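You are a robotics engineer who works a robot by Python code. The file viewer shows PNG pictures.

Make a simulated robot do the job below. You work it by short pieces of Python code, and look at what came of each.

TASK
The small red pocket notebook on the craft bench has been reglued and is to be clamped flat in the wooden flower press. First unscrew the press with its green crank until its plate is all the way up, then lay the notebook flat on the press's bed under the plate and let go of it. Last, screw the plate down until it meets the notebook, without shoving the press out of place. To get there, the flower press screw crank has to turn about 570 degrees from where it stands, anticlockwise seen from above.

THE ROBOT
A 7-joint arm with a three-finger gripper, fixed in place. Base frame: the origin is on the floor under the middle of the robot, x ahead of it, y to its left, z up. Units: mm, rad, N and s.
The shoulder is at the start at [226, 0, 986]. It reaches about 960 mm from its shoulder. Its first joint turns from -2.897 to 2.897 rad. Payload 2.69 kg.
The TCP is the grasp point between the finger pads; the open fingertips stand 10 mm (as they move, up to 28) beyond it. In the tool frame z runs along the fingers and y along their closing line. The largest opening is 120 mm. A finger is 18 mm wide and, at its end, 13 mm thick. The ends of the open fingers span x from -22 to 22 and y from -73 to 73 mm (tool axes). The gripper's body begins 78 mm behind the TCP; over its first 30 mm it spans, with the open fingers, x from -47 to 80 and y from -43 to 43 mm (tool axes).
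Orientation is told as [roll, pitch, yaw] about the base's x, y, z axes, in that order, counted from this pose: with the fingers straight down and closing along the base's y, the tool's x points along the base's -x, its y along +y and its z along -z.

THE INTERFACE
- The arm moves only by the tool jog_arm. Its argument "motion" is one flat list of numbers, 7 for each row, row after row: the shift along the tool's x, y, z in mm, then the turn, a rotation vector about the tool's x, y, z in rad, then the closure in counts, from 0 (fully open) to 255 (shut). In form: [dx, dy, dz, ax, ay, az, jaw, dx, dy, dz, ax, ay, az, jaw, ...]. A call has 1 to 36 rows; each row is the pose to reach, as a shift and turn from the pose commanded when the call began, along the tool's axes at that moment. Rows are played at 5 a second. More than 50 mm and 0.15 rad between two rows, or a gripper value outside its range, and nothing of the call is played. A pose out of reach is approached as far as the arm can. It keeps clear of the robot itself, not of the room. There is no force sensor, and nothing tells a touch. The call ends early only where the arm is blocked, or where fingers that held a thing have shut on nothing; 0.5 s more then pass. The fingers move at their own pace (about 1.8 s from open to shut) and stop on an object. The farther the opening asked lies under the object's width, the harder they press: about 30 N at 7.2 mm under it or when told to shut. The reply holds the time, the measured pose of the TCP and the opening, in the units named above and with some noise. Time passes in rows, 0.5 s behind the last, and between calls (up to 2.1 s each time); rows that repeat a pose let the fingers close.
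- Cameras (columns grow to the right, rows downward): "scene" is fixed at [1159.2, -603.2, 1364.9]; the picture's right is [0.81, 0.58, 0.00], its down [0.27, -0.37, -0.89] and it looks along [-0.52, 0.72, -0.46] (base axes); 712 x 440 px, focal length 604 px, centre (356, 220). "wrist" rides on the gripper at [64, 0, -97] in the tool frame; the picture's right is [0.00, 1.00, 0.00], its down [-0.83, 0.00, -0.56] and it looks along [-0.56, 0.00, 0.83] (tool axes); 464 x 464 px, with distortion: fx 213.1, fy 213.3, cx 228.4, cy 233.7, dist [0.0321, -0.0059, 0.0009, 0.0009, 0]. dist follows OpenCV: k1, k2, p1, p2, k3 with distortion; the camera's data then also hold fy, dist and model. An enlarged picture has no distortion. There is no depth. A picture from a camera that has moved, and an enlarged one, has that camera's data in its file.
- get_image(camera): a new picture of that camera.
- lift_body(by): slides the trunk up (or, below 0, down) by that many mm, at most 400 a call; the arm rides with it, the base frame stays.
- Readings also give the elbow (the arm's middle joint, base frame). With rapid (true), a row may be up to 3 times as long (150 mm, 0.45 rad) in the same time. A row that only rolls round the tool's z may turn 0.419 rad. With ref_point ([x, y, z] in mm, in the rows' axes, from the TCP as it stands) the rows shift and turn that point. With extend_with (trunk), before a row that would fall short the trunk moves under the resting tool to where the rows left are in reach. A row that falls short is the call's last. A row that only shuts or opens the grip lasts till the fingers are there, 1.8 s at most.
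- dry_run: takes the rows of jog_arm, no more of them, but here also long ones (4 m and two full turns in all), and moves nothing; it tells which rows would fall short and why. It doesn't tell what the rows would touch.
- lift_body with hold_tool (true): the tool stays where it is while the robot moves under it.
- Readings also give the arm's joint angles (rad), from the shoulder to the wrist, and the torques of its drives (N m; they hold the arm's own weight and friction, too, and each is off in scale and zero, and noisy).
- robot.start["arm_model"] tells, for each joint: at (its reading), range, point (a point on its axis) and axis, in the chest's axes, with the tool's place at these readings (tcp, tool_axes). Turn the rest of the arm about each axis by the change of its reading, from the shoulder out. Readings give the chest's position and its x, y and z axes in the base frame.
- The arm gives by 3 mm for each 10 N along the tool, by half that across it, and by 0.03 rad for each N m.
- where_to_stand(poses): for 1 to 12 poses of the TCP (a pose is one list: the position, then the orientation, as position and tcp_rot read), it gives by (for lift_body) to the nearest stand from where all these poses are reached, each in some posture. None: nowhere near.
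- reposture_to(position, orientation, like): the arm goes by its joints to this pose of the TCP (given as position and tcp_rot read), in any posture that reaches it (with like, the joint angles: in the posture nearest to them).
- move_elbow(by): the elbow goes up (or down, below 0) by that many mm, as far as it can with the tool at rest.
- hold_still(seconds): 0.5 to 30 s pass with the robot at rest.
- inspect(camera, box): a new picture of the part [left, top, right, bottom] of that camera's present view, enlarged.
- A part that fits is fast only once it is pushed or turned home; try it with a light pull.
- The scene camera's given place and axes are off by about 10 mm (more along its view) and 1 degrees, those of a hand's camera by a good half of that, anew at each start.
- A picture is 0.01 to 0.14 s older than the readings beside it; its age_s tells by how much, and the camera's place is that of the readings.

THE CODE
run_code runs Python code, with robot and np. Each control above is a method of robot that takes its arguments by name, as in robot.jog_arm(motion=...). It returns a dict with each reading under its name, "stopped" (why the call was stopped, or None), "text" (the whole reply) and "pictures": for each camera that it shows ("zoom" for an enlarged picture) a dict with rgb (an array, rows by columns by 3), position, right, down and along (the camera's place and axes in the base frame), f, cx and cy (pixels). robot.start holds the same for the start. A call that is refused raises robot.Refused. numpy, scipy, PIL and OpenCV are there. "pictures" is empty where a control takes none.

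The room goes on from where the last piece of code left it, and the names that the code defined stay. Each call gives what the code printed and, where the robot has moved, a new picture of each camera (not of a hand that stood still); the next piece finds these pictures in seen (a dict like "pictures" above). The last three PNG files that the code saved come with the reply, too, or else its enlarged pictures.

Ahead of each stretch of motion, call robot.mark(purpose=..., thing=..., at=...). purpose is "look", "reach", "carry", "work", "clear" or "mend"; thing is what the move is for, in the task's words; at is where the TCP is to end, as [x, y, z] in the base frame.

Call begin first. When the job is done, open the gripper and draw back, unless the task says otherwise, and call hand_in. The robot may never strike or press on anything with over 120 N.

Request:
begin()

```text
The code runs in /workdir/runs/start0.
t: 0.0
position: [527.8, -226.3, 1053.3]
tcp_rot: [0.001, -0.001, 0.0]
opening: 119.9
joint angles: [-0.365, 1.892, 0.96, 1.873, -2.11, -2.011, -1.735]
joint torques: [-0.41, 11.52, -6.35, -2.72, 0.16, -0.13, -0.01]
elbow: [552.4, 90.5, 1118.4]
trunk travel left (down, up): [-563.0, 50.0]
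chest position: [125.9, -1.1, 986.3]
chest axes: [[1.0, -0.0004, 0.0], [0.0004, 1.0, 0.0], [0.0, 0.0, 1.0]]
at 0 s; pictures: scene, wrist
```

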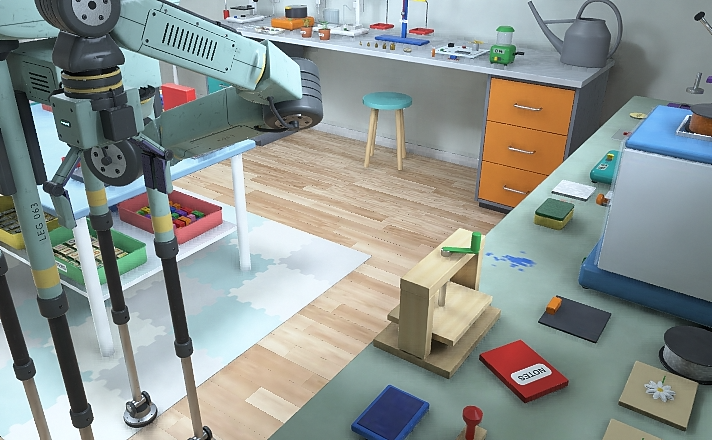

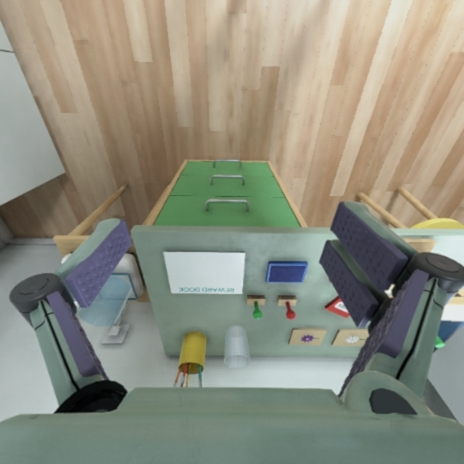

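```python
print(robot.start.keys())
for k,v in robot.start.items():
    if k!='pictures': print(k,v)
for c,p in robot.start['pictures'].items():
    print(c,{k:v for k,v in p.items() if k!='rgb'})
from PIL import Image
r=robot.inspect(camera='scene',box=[360,210,540,390])
z1=r['pictures']['zoom'];print({k:v for k,v in z1.items() if k!='rgb'}, z1['rgb'].shape)
Image.fromarray(z1['rgb']).save('z1.png')
r=robot.inspect(camera='scene',box=[465,320,585,420])
z2=r['pictures']['zoom'];print({k:v for k,v in z2.items() if k!='rgb'}, z2['rgb'].shape)
Image.fromarray(z2['rgb']).save('z2.png')
```

```text
dict_keys(['stopped', 'text', 't', 'position', 'tcp_rot', 'opening', 'joint angles', 'joint torques', 'elbow', 'trunk travel left (down, up)', 'chest position', 'chest axes', 'pictures', 'arm_model'])
stopped None
text t: 0.0
position: [527.8, -226.3, 1053.3]
tcp_rot: [0.001, -0.001, 0.0]
opening: 119.9
joint angles: [-0.365, 1.892, 0.96, 1.873, -2.11, -2.011, -1.735]
joint torques: [-0.41, 11.52, -6.35, -2.72, 0.16, -0.13, -0.01]
elbow: [552.4, 90.5, 1118.4]
trunk travel left (down, up): [-563.0, 50.0]
chest position: [125.9, -1.1, 986.3]
chest axes: [[1.0, -0.0004, 0.0], [0.0004, 1.0, 0.0], [0.0, 0.0, 1.0]]
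t 0.0
position [527.8, -226.3, 1053.3]
tcp_rot [0.001, -0.001, 0.0]
opening 119.9
joint angles [-0.365, 1.892, 0.96, 1.873, -2.11, -2.011, -1.735]
joint torques [-0.41, 11.52, -6.35, -2.72, 0.16, -0.13, -0.01]
elbow [552.4, 90.5, 1118.4]
trunk travel left (down, up) [-563.0, 50.0]
chest position [125.9, -1.1, 986.3]
chest axes [[1.0, -0.0004, 0.0], [0.0004, 1.0, 0.0], [0.0, 0.0, 1.0]]
arm_model {'at': [-0.3639, 1.89281, 0.9608, 1.87344, -2.1094, -2.0101, -1.73451], 'range': [[-2.86234, 2.86234], [-1.15192, 2.16421], [-2.56563, 2.56563], [0.03491, 2.56563], [-2.86234, 2.86234], [-2.00713, 2.00713], [-3.00197, 3.00197]], 'point': [[100.0, 0.0, 100.0], [100.0, 0.0, 0.0], [195.7, 36.5, 34.2], [423.4, 92.3, 133.1], [437.6, -8.0, 198.4], [401.5, -226.7, 302.3], [401.5, -226.6, 232.3]], 'axis': [[0.0, 0.0, -1.0], [0.356, -0.9345, 0.0], [0.8865, 0.3377, 0.3165], [0.4463, -0.4431, -0.7775], [-0.1475, -0.8934, 0.4244], [-0.9866, 0.163, 0.0004], [-0.0003, 0.001, -1.0]], 'slides': [False, False, False, False, False, False, False], 'tcp': [401.4, -226.5, 66.9], 'tool_axes': [[-1.0, 0.0, 0.0003], [0.0, 1.0, 0.001], [-0.0003, 0.001, -1.0]]}
scene {'position': array([1159.2, -603.2, 1364.9]), 'right': array([0.8123, 0.5833, 0.    ]), 'down': array([ 0.2654, -0.3696, -0.8905]), 'along': array([-0.5194,  0.7233, -0.455 ]), 'f': 604.4, 'cx': 356.0, 'cy': 220.0, 'age_s': 0.095}
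wrist {'position': array([ 463.7, -227.4, 1150.4]), 'right': array([-3.9e-03,  1.0e+00,  2.0e-04]), 'down': array([0.8319, 0.0032, 0.5549]), 'along': array([ 0.5549,  0.0023, -0.8319]), 'f': 213.1, 'cx': 228.4, 'cy': 233.7, 'fy': 213.3, 'dist': array([ 0.0321, -0.0059,  0.0009,  0.0009,  0.    ]), 'model': 'radial', 'age_s': 0.101}
{'position': array([1159.2, -603.2, 1364.9]), 'right': array([0.8123, 0.5833, 0.    ]), 'down': array([ 0.2654, -0.3696, -0.8905]), 'along': array([-0.5194,  0.7233, -0.455 ]), 'f': 1477.5, 'cx': 126.2, 'cy': 24.4, 'age_s': 0.095} (440, 712, 3)
{'position': array([1159.2, -603.2, 1364.9]), 'right': array([0.8123, 0.5833, 0.    ]), 'down': array([ 0.2654, -0.3696, -0.8905]), 'along': array([-0.5194,  0.7233, -0.455 ]), 'f': 2659.6, 'cx': -387.6, 'cy': -440.0, 'age_s': 0.095} (440, 712, 3)
at 0 s; pictures: z1.png, z2.png
```

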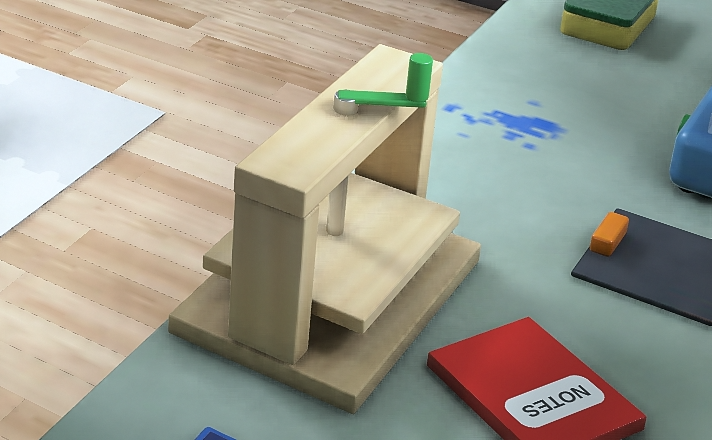

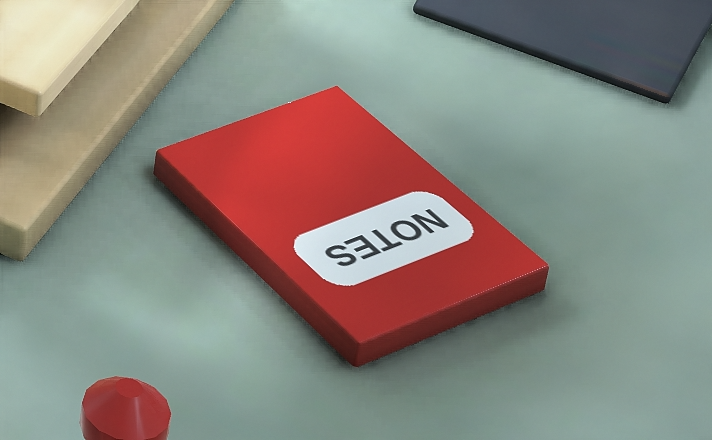

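```python
r=robot.inspect(camera='wrist',box=[232,232,392,392]); zw=r['pictures']['zoom'];print({k:v for k,v in zw.items() if k!='rgb'}, zw['rgb'].shape)
Image.fromarray(zw['rgb']).resize((928,928),Image.LANCZOS).save('z1.png')
r=robot.inspect(camera='scene',box=[340,340,712,440]); z3=r['pictures']['zoom'];print({k:v for k,v in z3.items() if k!='rgb'}, z3['rgb'].shape)
Image.fromarray(z3['rgb']).resize((1424,880),Image.LANCZOS).save('z2.png')
r=robot.inspect(camera='scene',box=[400,220,510,295]); z4=r['pictures']['zoom'];print({k:v for k,v in z4.items() if k!='rgb'}, z4['rgb'].shape)
Image.fromarray(z4['rgb']).resize((1424,880),Image.LANCZOS).save('z3.png')
```

```text
{'position': array([ 463.7, -227.4, 1150.4]), 'right': array([-3.9e-03,  1.0e+00,  2.0e-04]), 'down': array([0.8319, 0.0032, 0.5549]), 'along': array([ 0.5549,  0.0023, -0.8319]), 'f': 629.0, 'cx': -10.2, 'cy': 5.1, 'age_s': 0.101} (464, 464, 3)
{'position': array([1159.2, -603.2, 1364.9]), 'right': array([0.8123, 0.5833, 0.    ]), 'down': array([ 0.2654, -0.3696, -0.8905]), 'along': array([-0.5194,  0.7233, -0.455 ]), 'f': 1156.9, 'cx': 30.6, 'cy': 18.9, 'age_s': 0.095} (440, 712, 3)
{'position': array([1159.2, -603.2, 1364.9]), 'right': array([0.8123, 0.5833, 0.    ]), 'down': array([ 0.2654, -0.3696, -0.8905]), 'along': array([-0.5194,  0.7233, -0.455 ]), 'f': 3546.1, 'cx': -224.8, 'cy': -0.0, 'age_s': 0.095} (440, 712, 3)
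at 0 s; pictures: z1.png, z2.png, z3.png
```

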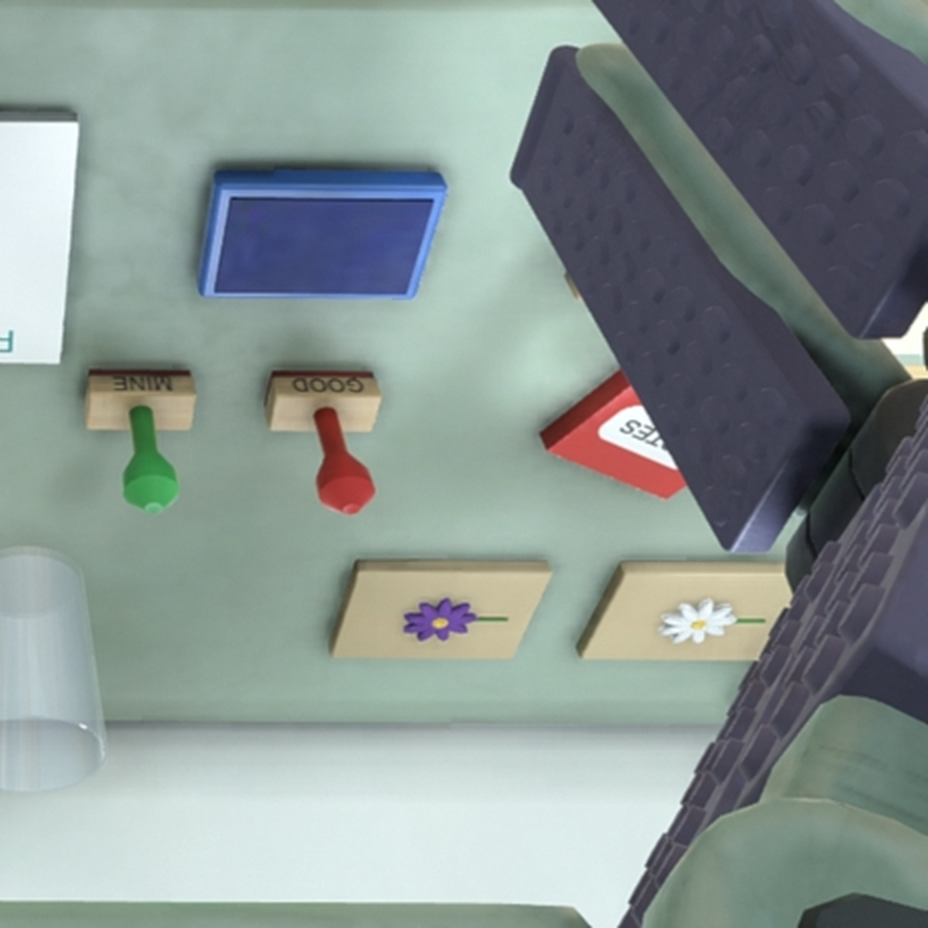

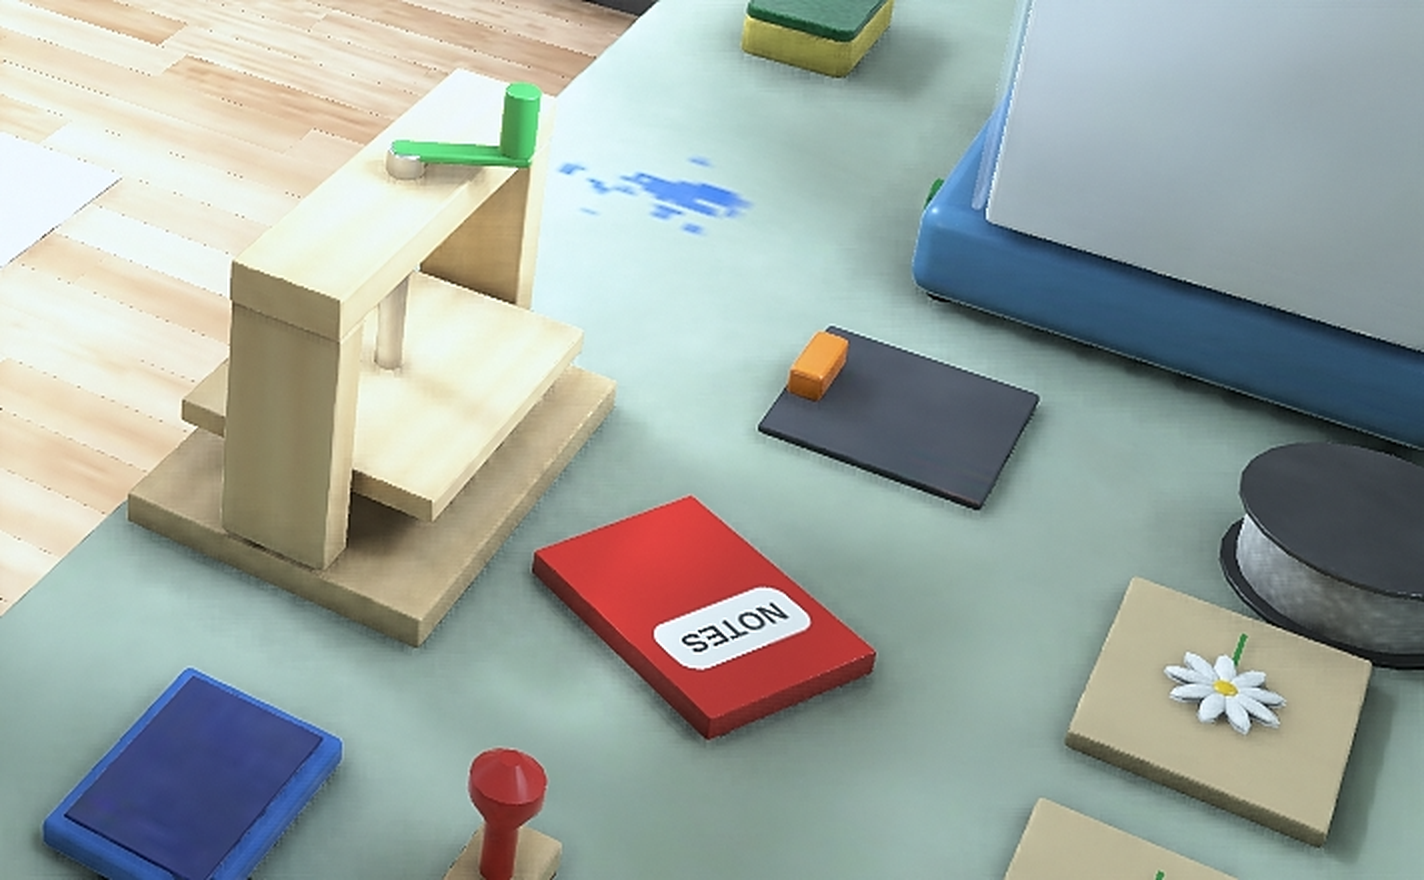

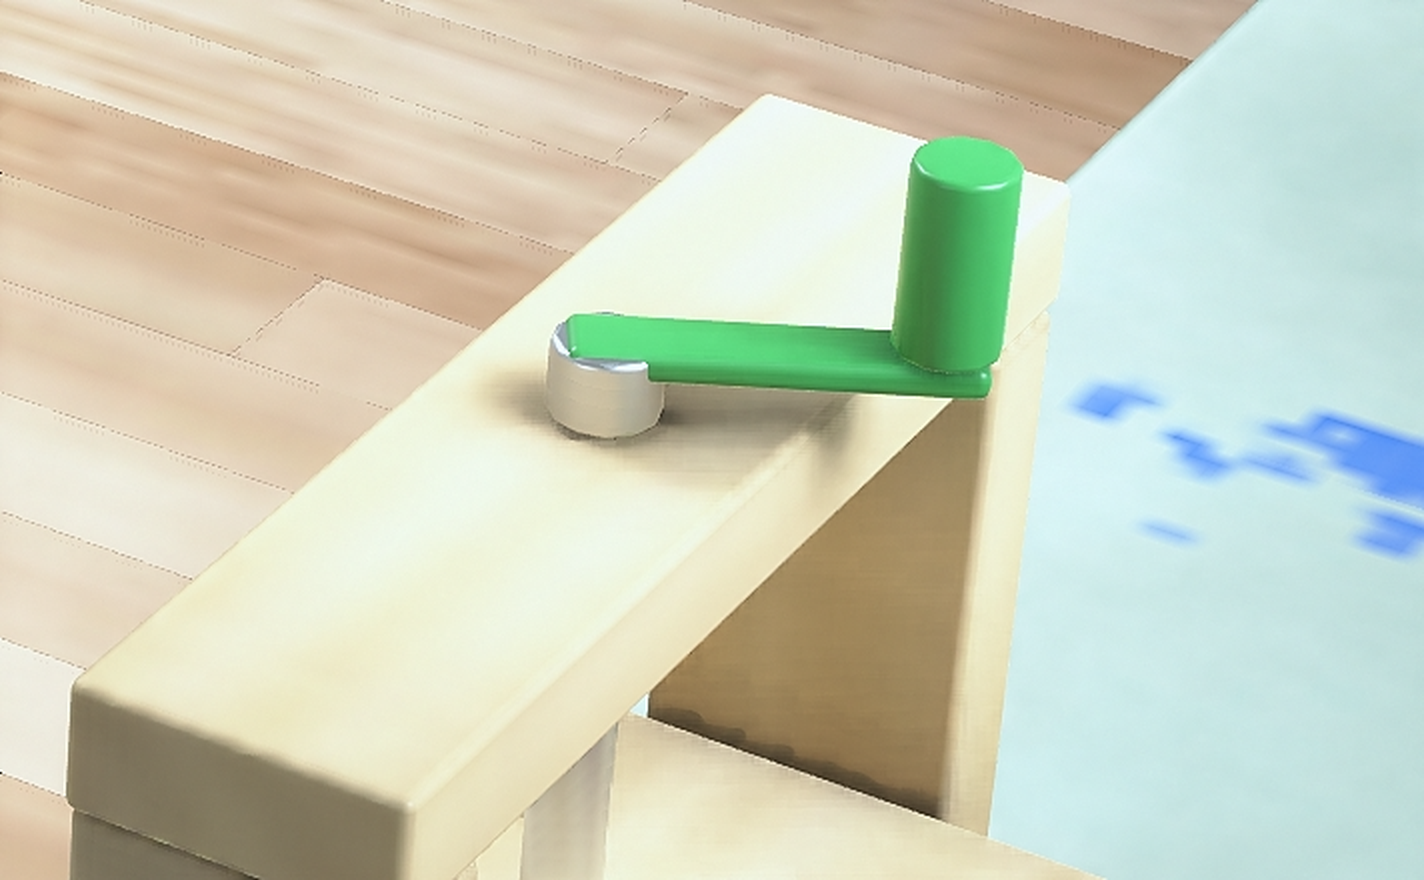

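```python
import cv2
from scipy.spatial.transform import Rotation as Rot
np.set_printoptions(precision=3,suppress=True)
def ray(p,u,v,s=1):
    u=(u+0.5)/s-0.5; v=(v+0.5)/s-0.5
    if 'dist' in p:
        K=np.array([[p['f'],0,p['cx']],[0,p.get('fy',p['f']),p['cy']],[0,0,1]])
        x,y=cv2.undistortPoints(np.array([[[u,v]]],float),K,np.array(p['dist']))[0,0]
    else:
        x=(u-p['cx'])/p['f']; y=(v-p['cy'])/p['f']
    d=np.array(p['right'])*x+np.array(p['down'])*y+np.array(p['along'])
    return np.array(p['position'],float),d/np.linalg.norm(d)
def tri(rays):
    A=np.zeros((3,3));b=np.zeros(3)
    for o,d in rays:
        M=np.eye(3)-np.outer(d,d);A+=M;b+=M@o
    X=np.linalg.solve(A,b)
    return X,[round(float(np.linalg.norm(np.cross(X-o,d))),1) for o,d in rays]
def onz(r,z):
    o,d=r; return o+d*(z-o[2])/d[2]
def proj(p,X,s=1):
    d=np.array(X,float)-p['position']; x=d@p['right']/(d@p['along']); y=d@p['down']/(d@p['along'])
    if 'dist' in p:
        k1,k2,p1,p2,k3=p['dist']; r2=x*x+y*y; g=1+k1*r2+k2*r2*r2+k3*r2**3
        x,y=x*g+2*p1*x*y+p2*(r2+2*x*x), y*g+p1*(r2+2*y*y)+2*p2*x*y
    return (np.array([x*p['f']+p['cx'],y*p.get('fy',p['f'])+p['cy']])+0.5)*s-0.5
C={'nbS':((541,437),(709,719)),'nbN':((667,498),(876,653)),'daisy':((699,624),(1226,688)),'c1':((622,570),(1066,733)),'c2':((582,659),(1326,831)),'pad1':((446,184),(189,669)),'pad2':((414,298),(342,738)),'stamp':((349,507),(508,757)),'pc':((552,570),(1042,799))}
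for k,(a,b) in C.items(): print(k,*tri([ray(zw,*a,2),ray(z3,*b,2)]))
```

```text
nbS [977.816  51.269 756.932] [3.5, 3.5]
nbN [1016.917  120.526  761.096] [0.8, 0.8]
daisy [1128.24   172.781  762.977] [2.2, 2.2]
c1 [1085.901  120.515  757.842] [2.3, 2.3]
c2 [1171.096  121.785  759.374] [2.8, 2.8]
pad1 [809.725 -34.316 758.928] [0.3, 0.3]
pad2 [874.988 -34.669 760.71 ] [0.4, 0.4]
stamp [948.501 -63.187 814.735] [1.6, 1.6]
pc [1087.527   83.731  756.814] [2.3, 2.3]
at 0 s; pictures: none, as the robot has not moved
```

```python
def vert(r,xy):
    o,d=r; t=((np.array(xy[:2])-o[:2])@d[:2])/(d[:2]@d[:2]); return o+t*d
for zb in [747]:
    b1=onz(ray(z3,418,646,2),zb);b2=onz(ray(z3,129,521,2),zb);b3=onz(ray(z3,614,405,2),zb)
    print(b1,b2,b3,(b2+b3)/2)
    print('bed top',vert(ray(z3,418,619,2),b1),vert(ray(z3,129,494,2),b2),vert(ray(z3,616,381,2),b3))
    zt=vert(ray(z3,418,619,2),b1)[2]
    p1=onz(ray(z3,325,572,2),zt);p2=onz(ray(z3,222,530,2),zt);p3=onz(ray(z3,346,547,2),zt)
    print('post',p1,p2,p3)
    t1=vert(ray(z3,340,303,2),p1);print('beam top',t1,vert(ray(z3,232,262,2),p2),'beam bottom',vert(ray(z3,339,342,2),p1))
    for uv in [(410,805),(72,685),(768,93),(1068,183)]: print(onz(ray(z4,*uv,2),t1[2]))
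    c=(b2+b3)/2
    print('hub top',vert(ray(z4,607,342,2),c),'hub bottom',vert(ray(z4,604,408,2),c))
    print('screw at plate',vert(ray(z3,389,362,2),c))
    zp=vert(ray(z3,389,362,2),c)[2]
    for uv in [(433,501),(583,330),(183,401)]: print('plate',onz(ray(z3,*uv,2),zp))
    print('plate bottom', vert(ray(z3,432,522,2),onz(ray(z3,433,501,2),zp)))
    za=vert(ray(z4,607,338,2),c)[2]
    k=onz(ray(z4,946,346,2),za);print('knob base',k, 'top',vert(ray(z4,968,163,2),k))
    n1=onz(ray(z2,357,367),zb);print('nb',n1, vert(ray(z2,359,344),n1))
    zn=vert(ray(z2,359,344),n1)[2]
    N=[onz(ray(z2,*uv),zn) for uv in [(359,344),(549,266),(337,86),(157,151)]]
    print(np.array(N),[np.linalg.norm(N[i]-N[i-1]) for i in range(4)],np.mean(N,0))
```

```text
[868.038  39.068 747.   ] [734.516  36.288 747.   ] [865.405 230.117 747.   ] [799.96  133.202 747.   ]
bed top [867.195  38.684 760.326] [734.361  36.185 761.045] [864.927 229.948 759.961]
post [824.372  41.676 760.326] [777.516  39.785 760.326] [823.607  59.838 760.326]
beam top [823.484  41.213 887.174] [777.308  39.661 888.721] beam bottom [823.991  41.478 869.824]
[823.341  42.945 887.174]
[775.832  41.915 887.174]
[773.694 234.874 887.174]
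[820.523 235.033 887.174]
hub top [800.62  133.523 901.982] hub bottom [800.871 133.645 891.999]
screw at plate [800.362 133.398 798.774]
plate [858.756  61.218 798.774]
plate [856.879 203.3   798.774]
plate [744.822  59.426 798.774]
plate bottom [859.074  61.362 788.625]
knob base [837.602 157.498 902.582] top [837.966 157.651 929.827]
nb [979.034  56.666 747.   ] [978.489  56.516 756.555]
[[ 978.489   56.516  756.555]
 [1015.874  127.64   756.555]
 [ 922.46   176.725  756.555]
 [ 885.17   105.525  756.555]] [np.float64(105.40512290654297), np.float64(80.35032009769635), np.float64(105.52492918359957), np.float64(80.3738691079694)] [950.498 116.602 756.555]
at 0 s; pictures: none, as the robot has not moved
```

```python
r=robot.inspect(camera='scene',box=[20,60,200,240]); z5=r['pictures']['zoom']
Image.fromarray(z5['rgb']).resize((1424,880),Image.LANCZOS).save('z1.png')
Image.fromarray(robot.start['pictures']['wrist']['rgb']).resize((928,928),Image.LANCZOS).save('z2.png')
R0=np.diag([-1.,1,-1])
def Rof(rpy): return Rot.from_euler('xyz',rpy).as_matrix()@R0
def rpyof(R): return Rot.from_matrix(R@R0.T).as_euler('xyz')
cmd={'p':np.array(robot.start['position'],float),'R':Rof([0,0,0]),'j':0}
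def rows(poses):
    out=[]
    for p,R,j in poses:
        out+=list(cmd['R'].T@(np.array(p)-cmd['p']))+list(Rot.from_matrix(cmd['R'].T@R).as_rotvec())+[float(j)]
    return [float(x) for x in out]
c0=np.array([800,133.5])
ps=[([838,158,1000],Rof([0,0,0]),100),([838,158,936],Rof([0,0,0]),100)]
for a in np.radians(np.arange(33+30,33+571,30)): ps.append(([c0[0]+45*np.cos(a),c0[1]+45*np.sin(a),936],Rof([0,0,0]),100))
print(robot.dry_run(motion=rows(ps)))
```

```text
{'stopped': None, 'text': 'every row is in reach', 'every row is in reach': '', 'pictures': {}}
at 0 s; pictures: scene, wrist, z1.png, z2.png
```

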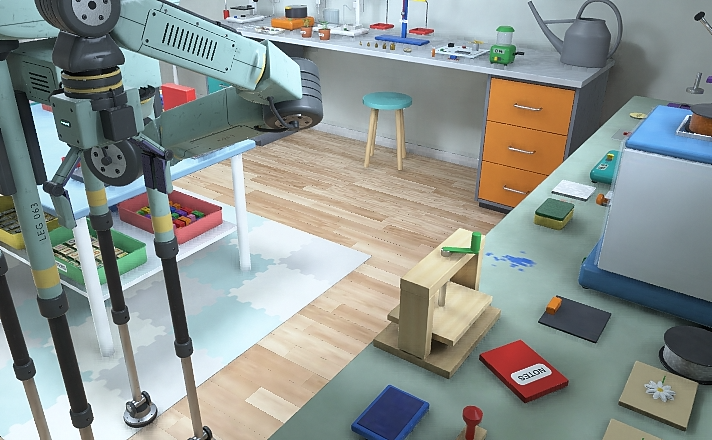

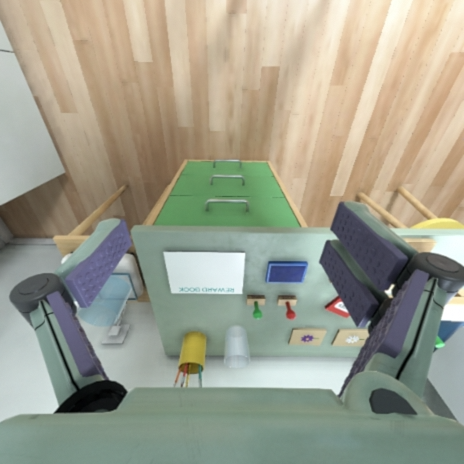

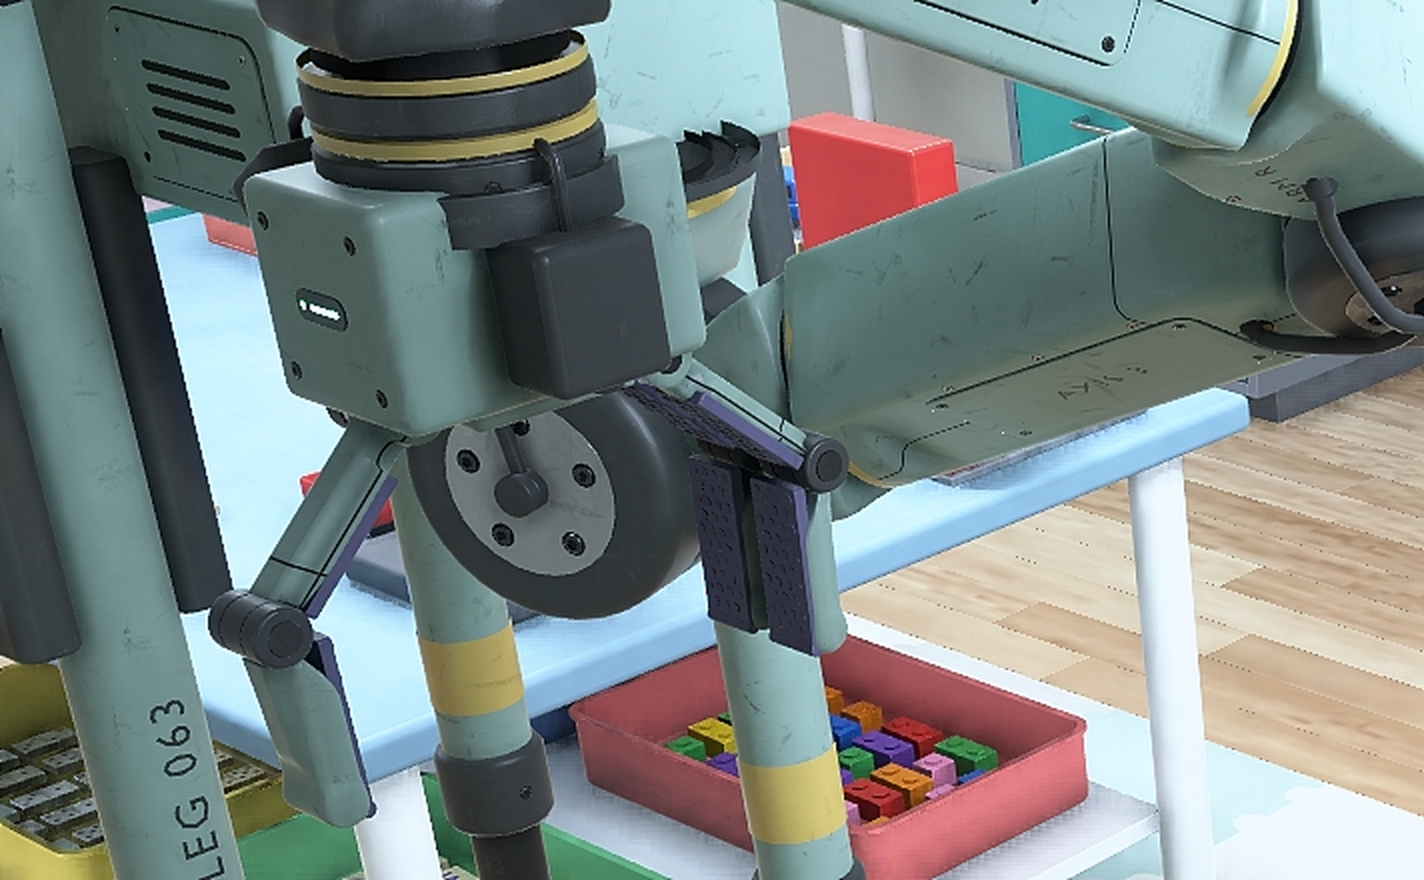

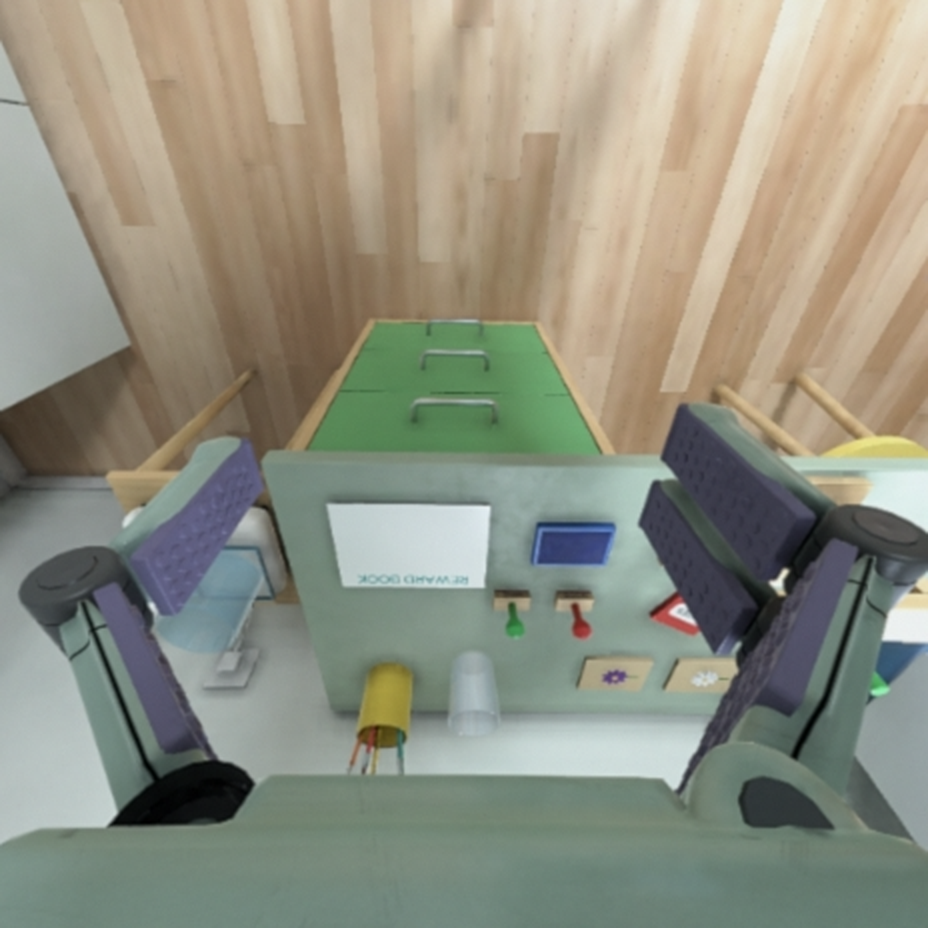

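```python
w0=robot.start['pictures']['wrist']
def totool(X,st): return Rof(st['tcp_rot']).T@(np.array(X)-np.array(st['position']))
def onplane(r,p0,n):
    o,d=r; return o+d*((np.array(p0)-o)@n)/(d@n)
P0=np.array(robot.start['position'])
for uv,y in [((247,440),-60),((263,485),-60),((175,613),-60),((133,557),-60),((680,406),60),((662,458),60),((655,482),60),((639,523),60),((718,652),60),((803,511),60)]:
    print(totool(onplane(ray(w0,*uv,2),P0+[0,y,0],np.array([0,1,0])),robot.start))
from scipy.spatial.transform import Slerp
log=[]
def go(poses,**kw):
    r=robot.jog_arm(motion=rows(poses),**kw)
    cmd['p']=np.array(poses[-1][0],float);cmd['R']=poses[-1][1];cmd['j']=poses[-1][2]
    log.append(r);print(r['text']);
    if r['stopped']: print('STOPPED',r['stopped'])
    return r
def line(p1,R1,j1,n,ease=True,frm=None):
    p0,Ra,j0=frm if frm else (cmd['p'],cmd['R'],cmd['j'])
    sl=Slerp([0,1],Rot.from_matrix([Ra,R1]));out=[]
    for i in range(1,n+1):
        t=i/n
        if ease: t=0.5*t+0.5*(0.5-0.5*np.cos(np.pi*t))
        t=min(t,1)
        out.append((np.array(p0)+(np.array(p1,float)-p0)*t,sl(t).as_matrix(),j0+(j1-j0)*t))
    return out
robot.mark(purpose='reach',thing='green crank of the flower press',at=[838,158,936])
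r1=go(line([785,105,1015],Rof([0,0,0]),100,13))
print(r1['pictures'].keys())
```

```text
[  3.494 -60.008   7.543]
[-12.887 -60.009   8.615]
[-11.714 -59.961 -38.551]
[  6.578 -59.96  -40.478]
[13.146 59.99  10.233]
[-4.027 59.989 10.803]
[-12.519  59.99   10.435]
[-30.548  59.988  12.132]
[-27.431  60.037 -36.688]
[ 15.505  60.038 -37.516]
t: 3.4
position: [784.3, 105.4, 1015.9]
tcp_rot: [0.002, -0.001, -0.003]
opening: 72.5
joint angles: [-0.852, 1.922, 1.306, 1.239, -1.834, -1.922, -0.478]
joint torques: [-0.73, 16.2, -6.65, -0.81, 0.28, -0.05, 0.0]
elbow: [473.7, 232.4, 1119.4]
joints allow a turn about the tool's z of: [3.491, -2.618]
trunk travel left (down, up): [-563.0, 50.0]
chest position: [126.0, -1.1, 985.8]
chest axes: [[1.0, 0.0, -0.0001], [0.0, 1.0, 0.0], [0.0001, 0.0, 1.0]]
dict_keys([])
at 3 s; pictures: scene, wrist
```

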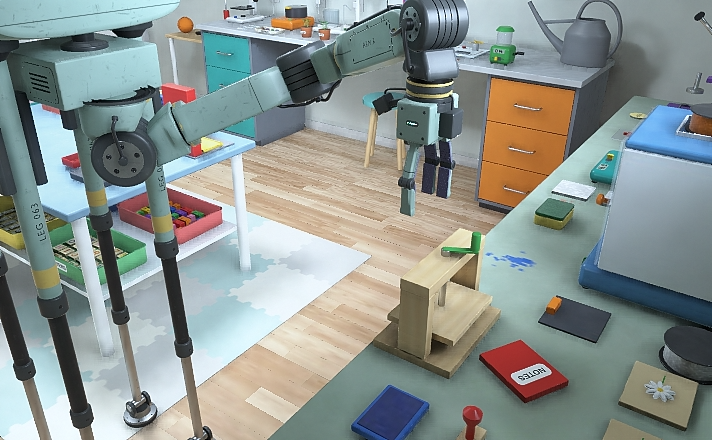

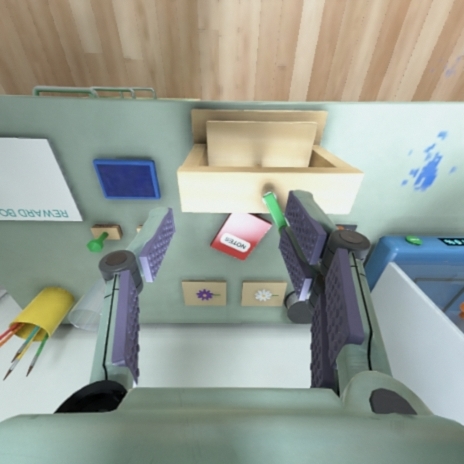

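```python
def zoom(cam,box,fn,s=2):
    r=robot.inspect(camera=cam,box=box); z=r['pictures']['zoom']
    h,w=z['rgb'].shape[:2]
    Image.fromarray(z['rgb']).resize((w*s,h*s),Image.LANCZOS).save(fn); return z
w1=seen['wrist'];print({k:v for k,v in w1.items() if k!='rgb'})
a1=zoom('wrist',[170,85,370,285],'z1.png')
a2=zoom('scene',[370,120,500,225],'z2.png')
a3=zoom('wrist',[80,110,300,330],'z3.png')
```

```text
{'position': array([ 721.4,  104.4, 1113.7]), 'right': array([-0.001,  1.   , -0.001]), 'down': array([0.83 , 0.002, 0.558]), 'along': array([ 0.558, -0.001, -0.83 ]), 'f': 213.1, 'cx': 228.4, 'cy': 233.7, 'fy': 213.3, 'dist': array([ 0.032, -0.006,  0.001,  0.001,  0.   ]), 'model': 'radial', 'age_s': 0.117}
at 3 s; pictures: z1.png, z2.png, z3.png
```

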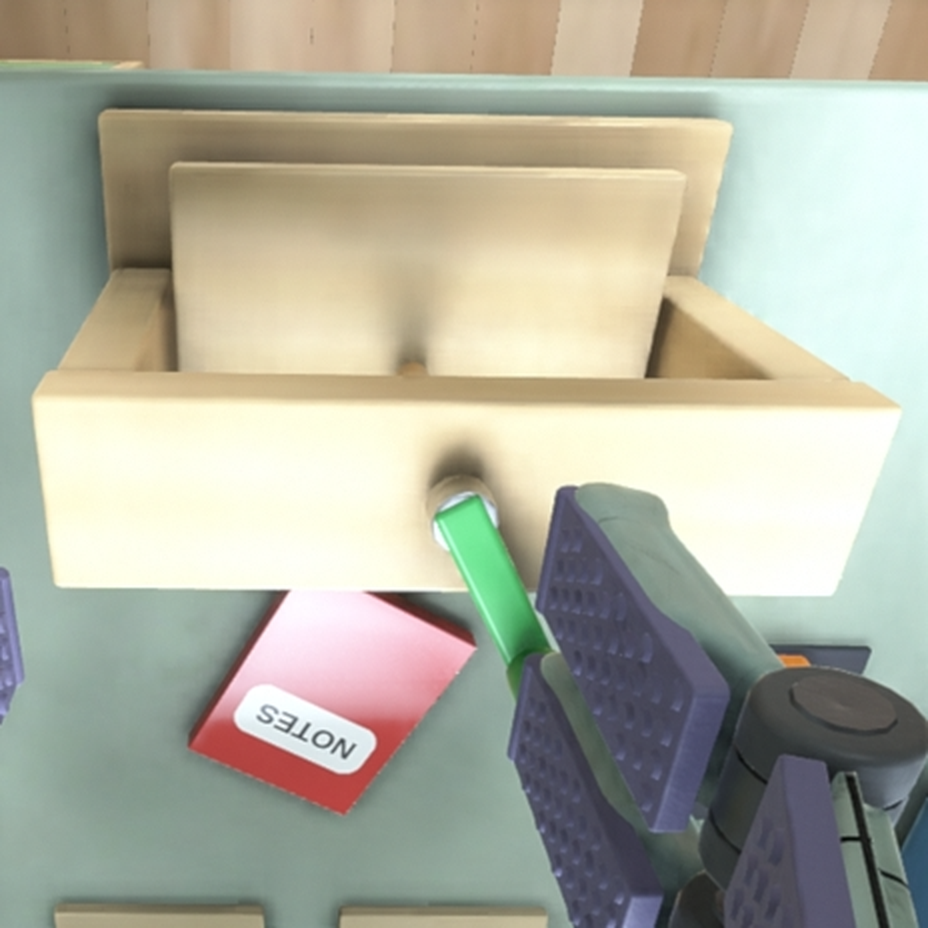

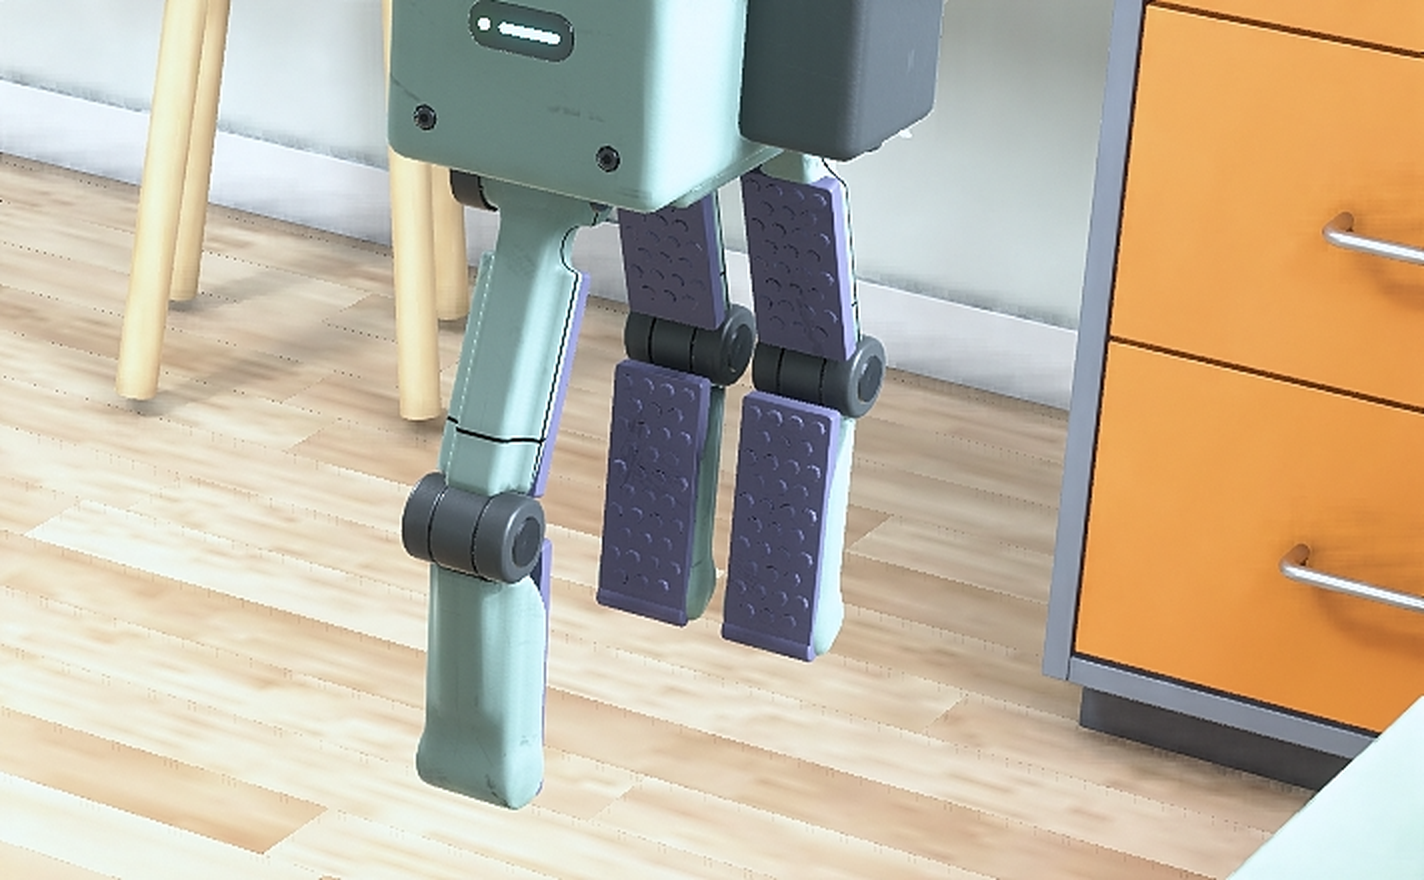

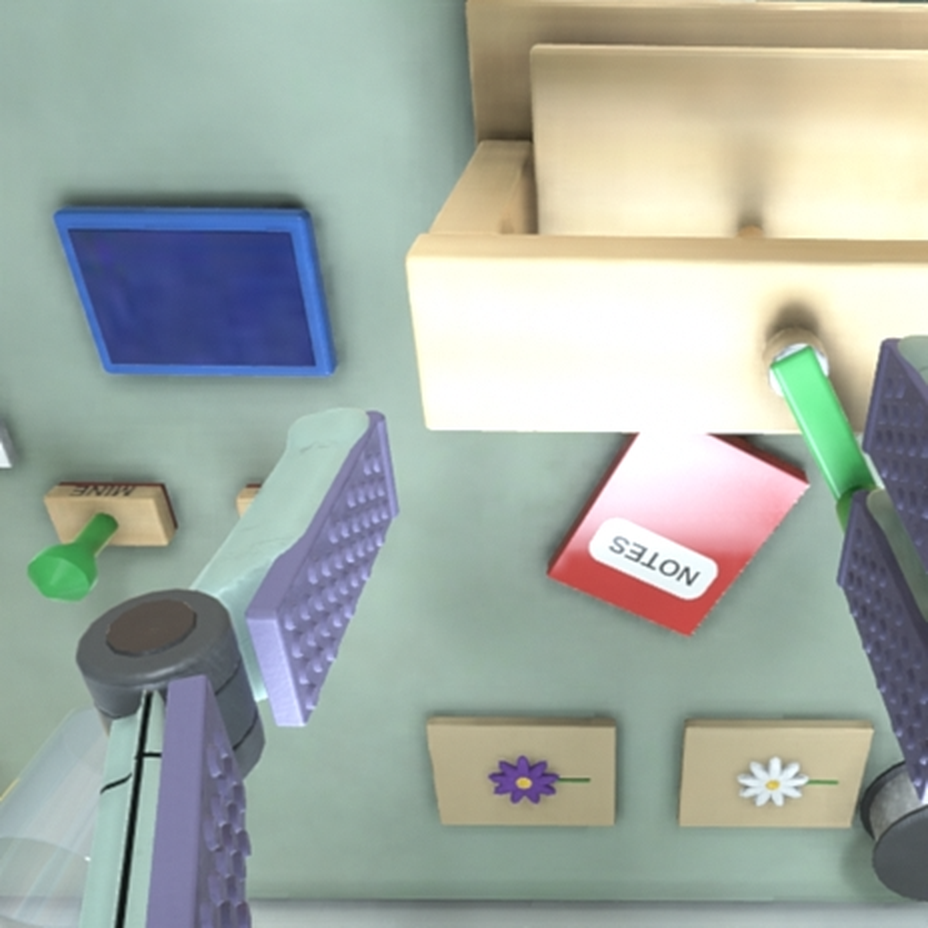

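```python
from scipy.optimize import least_squares
def iswrist(p): return np.linalg.norm(np.array(p['position'])-[1159.2,-603.2,1364.9])>5
def corr(p,x=None):
    if x is None: x=cal
    c=x[6:12] if iswrist(p) else x[0:6]
    M=np.array([p['right'],p['down'],p['along']]).T
    q=dict(p);M2=M@Rot.from_rotvec(c[3:]).as_matrix()
    q['position']=np.array(p['position'])+M@c[:3];q['right'],q['down'],q['along']=M2.T
    return q
S0=robot.start
FO=[] # finger obs: pic, uv, state, tool x, side, tipname
def addf(pic,st,tip,lst):
    for uv,x,sd in lst: FO.append((pic,uv,st,x,sd,tip))
addf(w0,S0,'t0',[((247,440),9,-1),((263,485),-9,-1),((680,406),22,1),((662,458),4,1),((655,482),-4,1),((639,523),-22,1)])
addf(zw,S0,'t0',[((554,47),-4,1),((510,180),-22,1)])
addf(z5,S0,'t0',[((708,617),22,1),((754,631),4,1),((770,640),-4,1),((812,655),-22,1),((375,815),-9,-1)])
addf(a2,r1,'t1',[((597,602),22,1),((683,626),4,1),((721,636),-4,1),((810,661),-22,1),((543,793),-9,-1)])
addf(a1,r1,'t1',[((559,488),22,1),((535,607),4,1),((527,657),-4,1),((508,756),-22,1)])
addf(a3,r1,'t1',[((384,413),9,-1),((398,513),-9,-1)])
WO={k:[(zw,a),(z3,b)] for k,(a,b) in C.items()}
def addw(k,*o): WO.setdefault(k,[]).extend(o)
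addw('bA',(z4,(72,685)),(a1,(33,396)));addw('bB',(z4,(410,805)),(a1,(54,586)));addw('bC',(z4,(768,93)),(a1,(901,408)));addw('bD',(z4,(1068,183)),(a1,(834,595)))
addw('hub',(z4,(607,340)),(a1,(465,522)));addw('bedA',(z3,(129,494)),(a1,(99,113)));addw('plA',(z3,(183,401)),(a1,(170,167)))
addw('nbS',(a1,(189,746)));addw('nbN',(a1,(346,814)));addw('nbF',(z3,(692,496)),(a1,(476,647)))
for k,uv in [('daisy',(773,784)),('c1',(685,725)),('c2',(679,826)),('pc',(616,724)),('pad1',(307,212)),('pad2',(335,375))]: addw(k,(a3,uv))
LEVEL=[['bA','bB','bC','bD'],['nbS','nbN','nbF'],['c1','c2','pc'],['pad1','pad2']]
def BA(verbose=True):
    global cal,PTS,TIPS
    keys=list(WO);tips=sorted({f[5] for f in FO})
    x0=np.concatenate([np.zeros(12),np.full(len(tips),20.)]+[tri([ray(p,*uv,2) for p,uv in WO[k]])[0] for k in keys])
    def res(x):
        o=[x[0:3]/[8,8,15],x[3:6]/0.017,x[6:9]/6,x[9:12]/0.012]
        T=dict(zip(tips,x[12:12+len(tips)]));P=dict(zip(keys,x[12+len(tips):].reshape(-1,3)))
        o.append([(T['t0']-10)/0.5])
        def e(p,uv,X):
            q=corr(p,x);d=(X-q['position'])@q['along']
            return (proj(q,X,2)-uv)*d/(2*q['f'])/(0.6+0.002*d*iswrist(p))
        for p,uv,st,tx,sd,t in FO:
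            X=np.array(st['position'])+Rof(st['tcp_rot'])@np.array([tx,sd*st['opening']/2,T[t]])
            o.append(e(p,uv,X))
        for k in keys:
            for p,uv in WO[k]: o.append(e(p,uv,P[k]))
        for L in LEVEL:
            z=np.array([P[k][2] for k in L]);o.append((z-z.mean())/0.5)
        return np.concatenate(o)
    s=least_squares(res,x0,loss='soft_l1',x_scale='jac')
    cal=s.x[:12];TIPS=dict(zip(tips,s.x[12:12+len(tips)]));PTS=dict(zip(keys,s.x[12+len(tips):].reshape(-1,3)))
    print('cal',cal,'rms',np.sqrt(np.mean(s.fun**2)),'max',np.abs(s.fun).max(),TIPS)
    if verbose:
        for k in keys: print(k,PTS[k])
    return s
s=BA();print(s.fun.round(1))
```

```text
cal [ -6.331  -7.844 -19.09   -0.004   0.019  -0.008  -2.014  -8.074  -4.409
  -0.011   0.019  -0.005] rms 0.6673533412469281 max 3.297137824893968 {'t0': np.float64(10.020763524648366), 't1': np.float64(23.323148910374314)}
nbS [992.439  72.292 751.676]
nbN [1032.875  146.546  751.726]
daisy [1150.134  203.859  753.974]
c1 [1105.113  148.203  748.898]
c2 [1194.809  151.761  749.197]
pad1 [816.088 -17.656 749.159]
pad2 [883.343 -16.459 749.661]
stamp [958.813 -47.125 808.203]
pc [1106.36   108.286  748.765]
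bA [785.996  51.179 890.25 ]
bB [834.377  51.655 890.445]
bC [786.189 249.16  890.568]
bD [833.872 249.712 890.66 ]
hub [809.724 150.088 902.772]
bedA [741.603  52.557 754.492]
plA [751.604  77.054 793.02 ]
nbF [937.324 196.958 751.879]
[-0.8 -1.  -1.3 -0.2  1.1 -0.4 -0.3 -1.3 -0.7 -0.9  1.6 -0.4  0.   1.
  0.8  0.6  2.6 -0.4 -0.1 -0.8  1.  -1.   0.1 -0.6  1.2 -0.3  0.7 -0.3
  0.1 -0.4 -0.1 -1.9  0.9 -0.5  0.1  0.4  0.8  1.1 -1.5 -0.3 -0.3 -0.3
 -0.2 -0.1  0.2 -0.3  0.3  0.3 -1.4  0.7 -1.   0.7 -0.5  0.5 -0.7  0.5
 -0.6  0.  -0.5  0.2 -0.3  0.9  3.3 -0.2  0.1 -0.2 -0.1 -1.1 -0.1  0.1
 -0.3  0.  -0.3 -0.6  0.1 -0.1  0.   0.6  0.2 -0.1  0.4 -0.2  0.   0.2
  0.3  0.  -0.3 -0.1  0.5  1.7 -0.4 -0.   0.2  0.1 -0.5 -1.   0.2  0.4
 -0.7  0.4  0.5 -0.1 -1.4  0.6  0.4 -0.1  0.2 -0.4  0.8 -0.2 -0.2  0.1
  1.1  0.4 -0.6 -1.  -0.2  0.  -0.1 -0.1  0.   0.1  0.2  0.1 -0.2  0.2
  0.3  0.  -0.8  0.2 -0.1 -0.2 -0.3  0.2  0.  -0.2 -0.3  0.2 -0.  -0.2
 -0.2  0.1  0.3  0.2 -0.5 -0.5 -0.1  0.2  0.4 -0.2 -0.1  0.2 -0.1  0.5
 -0.4 -0.5  0.5]
at 3 s; pictures: none, as the robot has not moved
```

```python
k=onz(ray(corr(z4),946,346,2),PTS['hub'][2]+1);kt=vert(ray(corr(z4),968,163,2),k);print(k,kt,np.linalg.norm((k-PTS['hub'])[:2]))
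r2=go(line([k[0]-1,k[1]-1,985],Rof([0,0,0]),150,5))
```

```text
[848.168 174.203 903.772] [848.127 174.187 931.877] 45.38138031109447
t: 4.8
position: [846.8, 171.6, 986.1]
tcp_rot: [0.002, -0.001, -0.003]
opening: 49.3
joint angles: [-0.717, 1.883, 1.41, 0.848, -1.709, -1.892, -0.175]
joint torques: [-0.94, 17.96, -5.32, 0.15, 0.25, -0.01, -0.03]
elbow: [503.8, 200.0, 1102.0]
joints allow a turn about the tool's z of: [3.142, -2.793]
trunk travel left (down, up): [-563.0, 50.0]
chest position: [125.9, -1.2, 986.5]
chest axes: [[1.0, 0.0, 0.0001], [0.0, 1.0, 0.0001], [-0.0001, -0.0001, 1.0]]
at 5 s; pictures: scene, wrist
```

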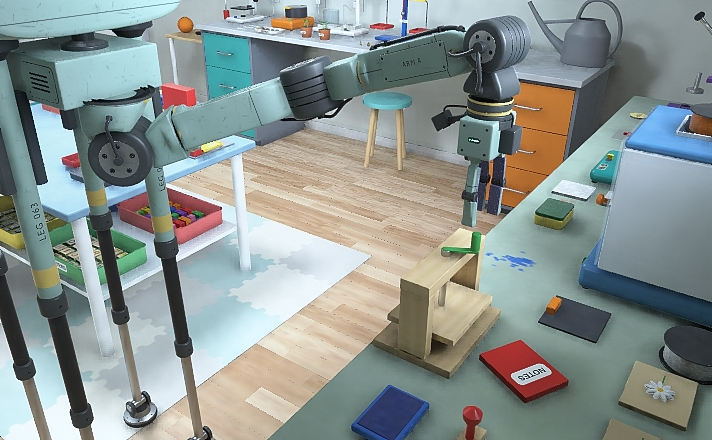

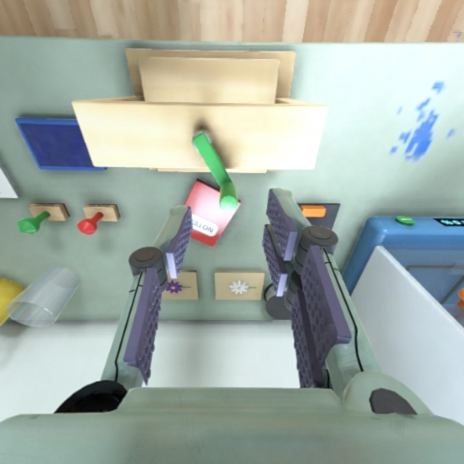

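```python
w2=seen['wrist']
b1=zoom('wrist',[150,150,310,310],'z1.png')
b2=zoom('scene',[420,175,540,270],'z2.png')
b3=zoom('wrist',[40,20,340,320],'z3.png')
```

```text
at 5 s; pictures: z1.png, z2.png, z3.png
```

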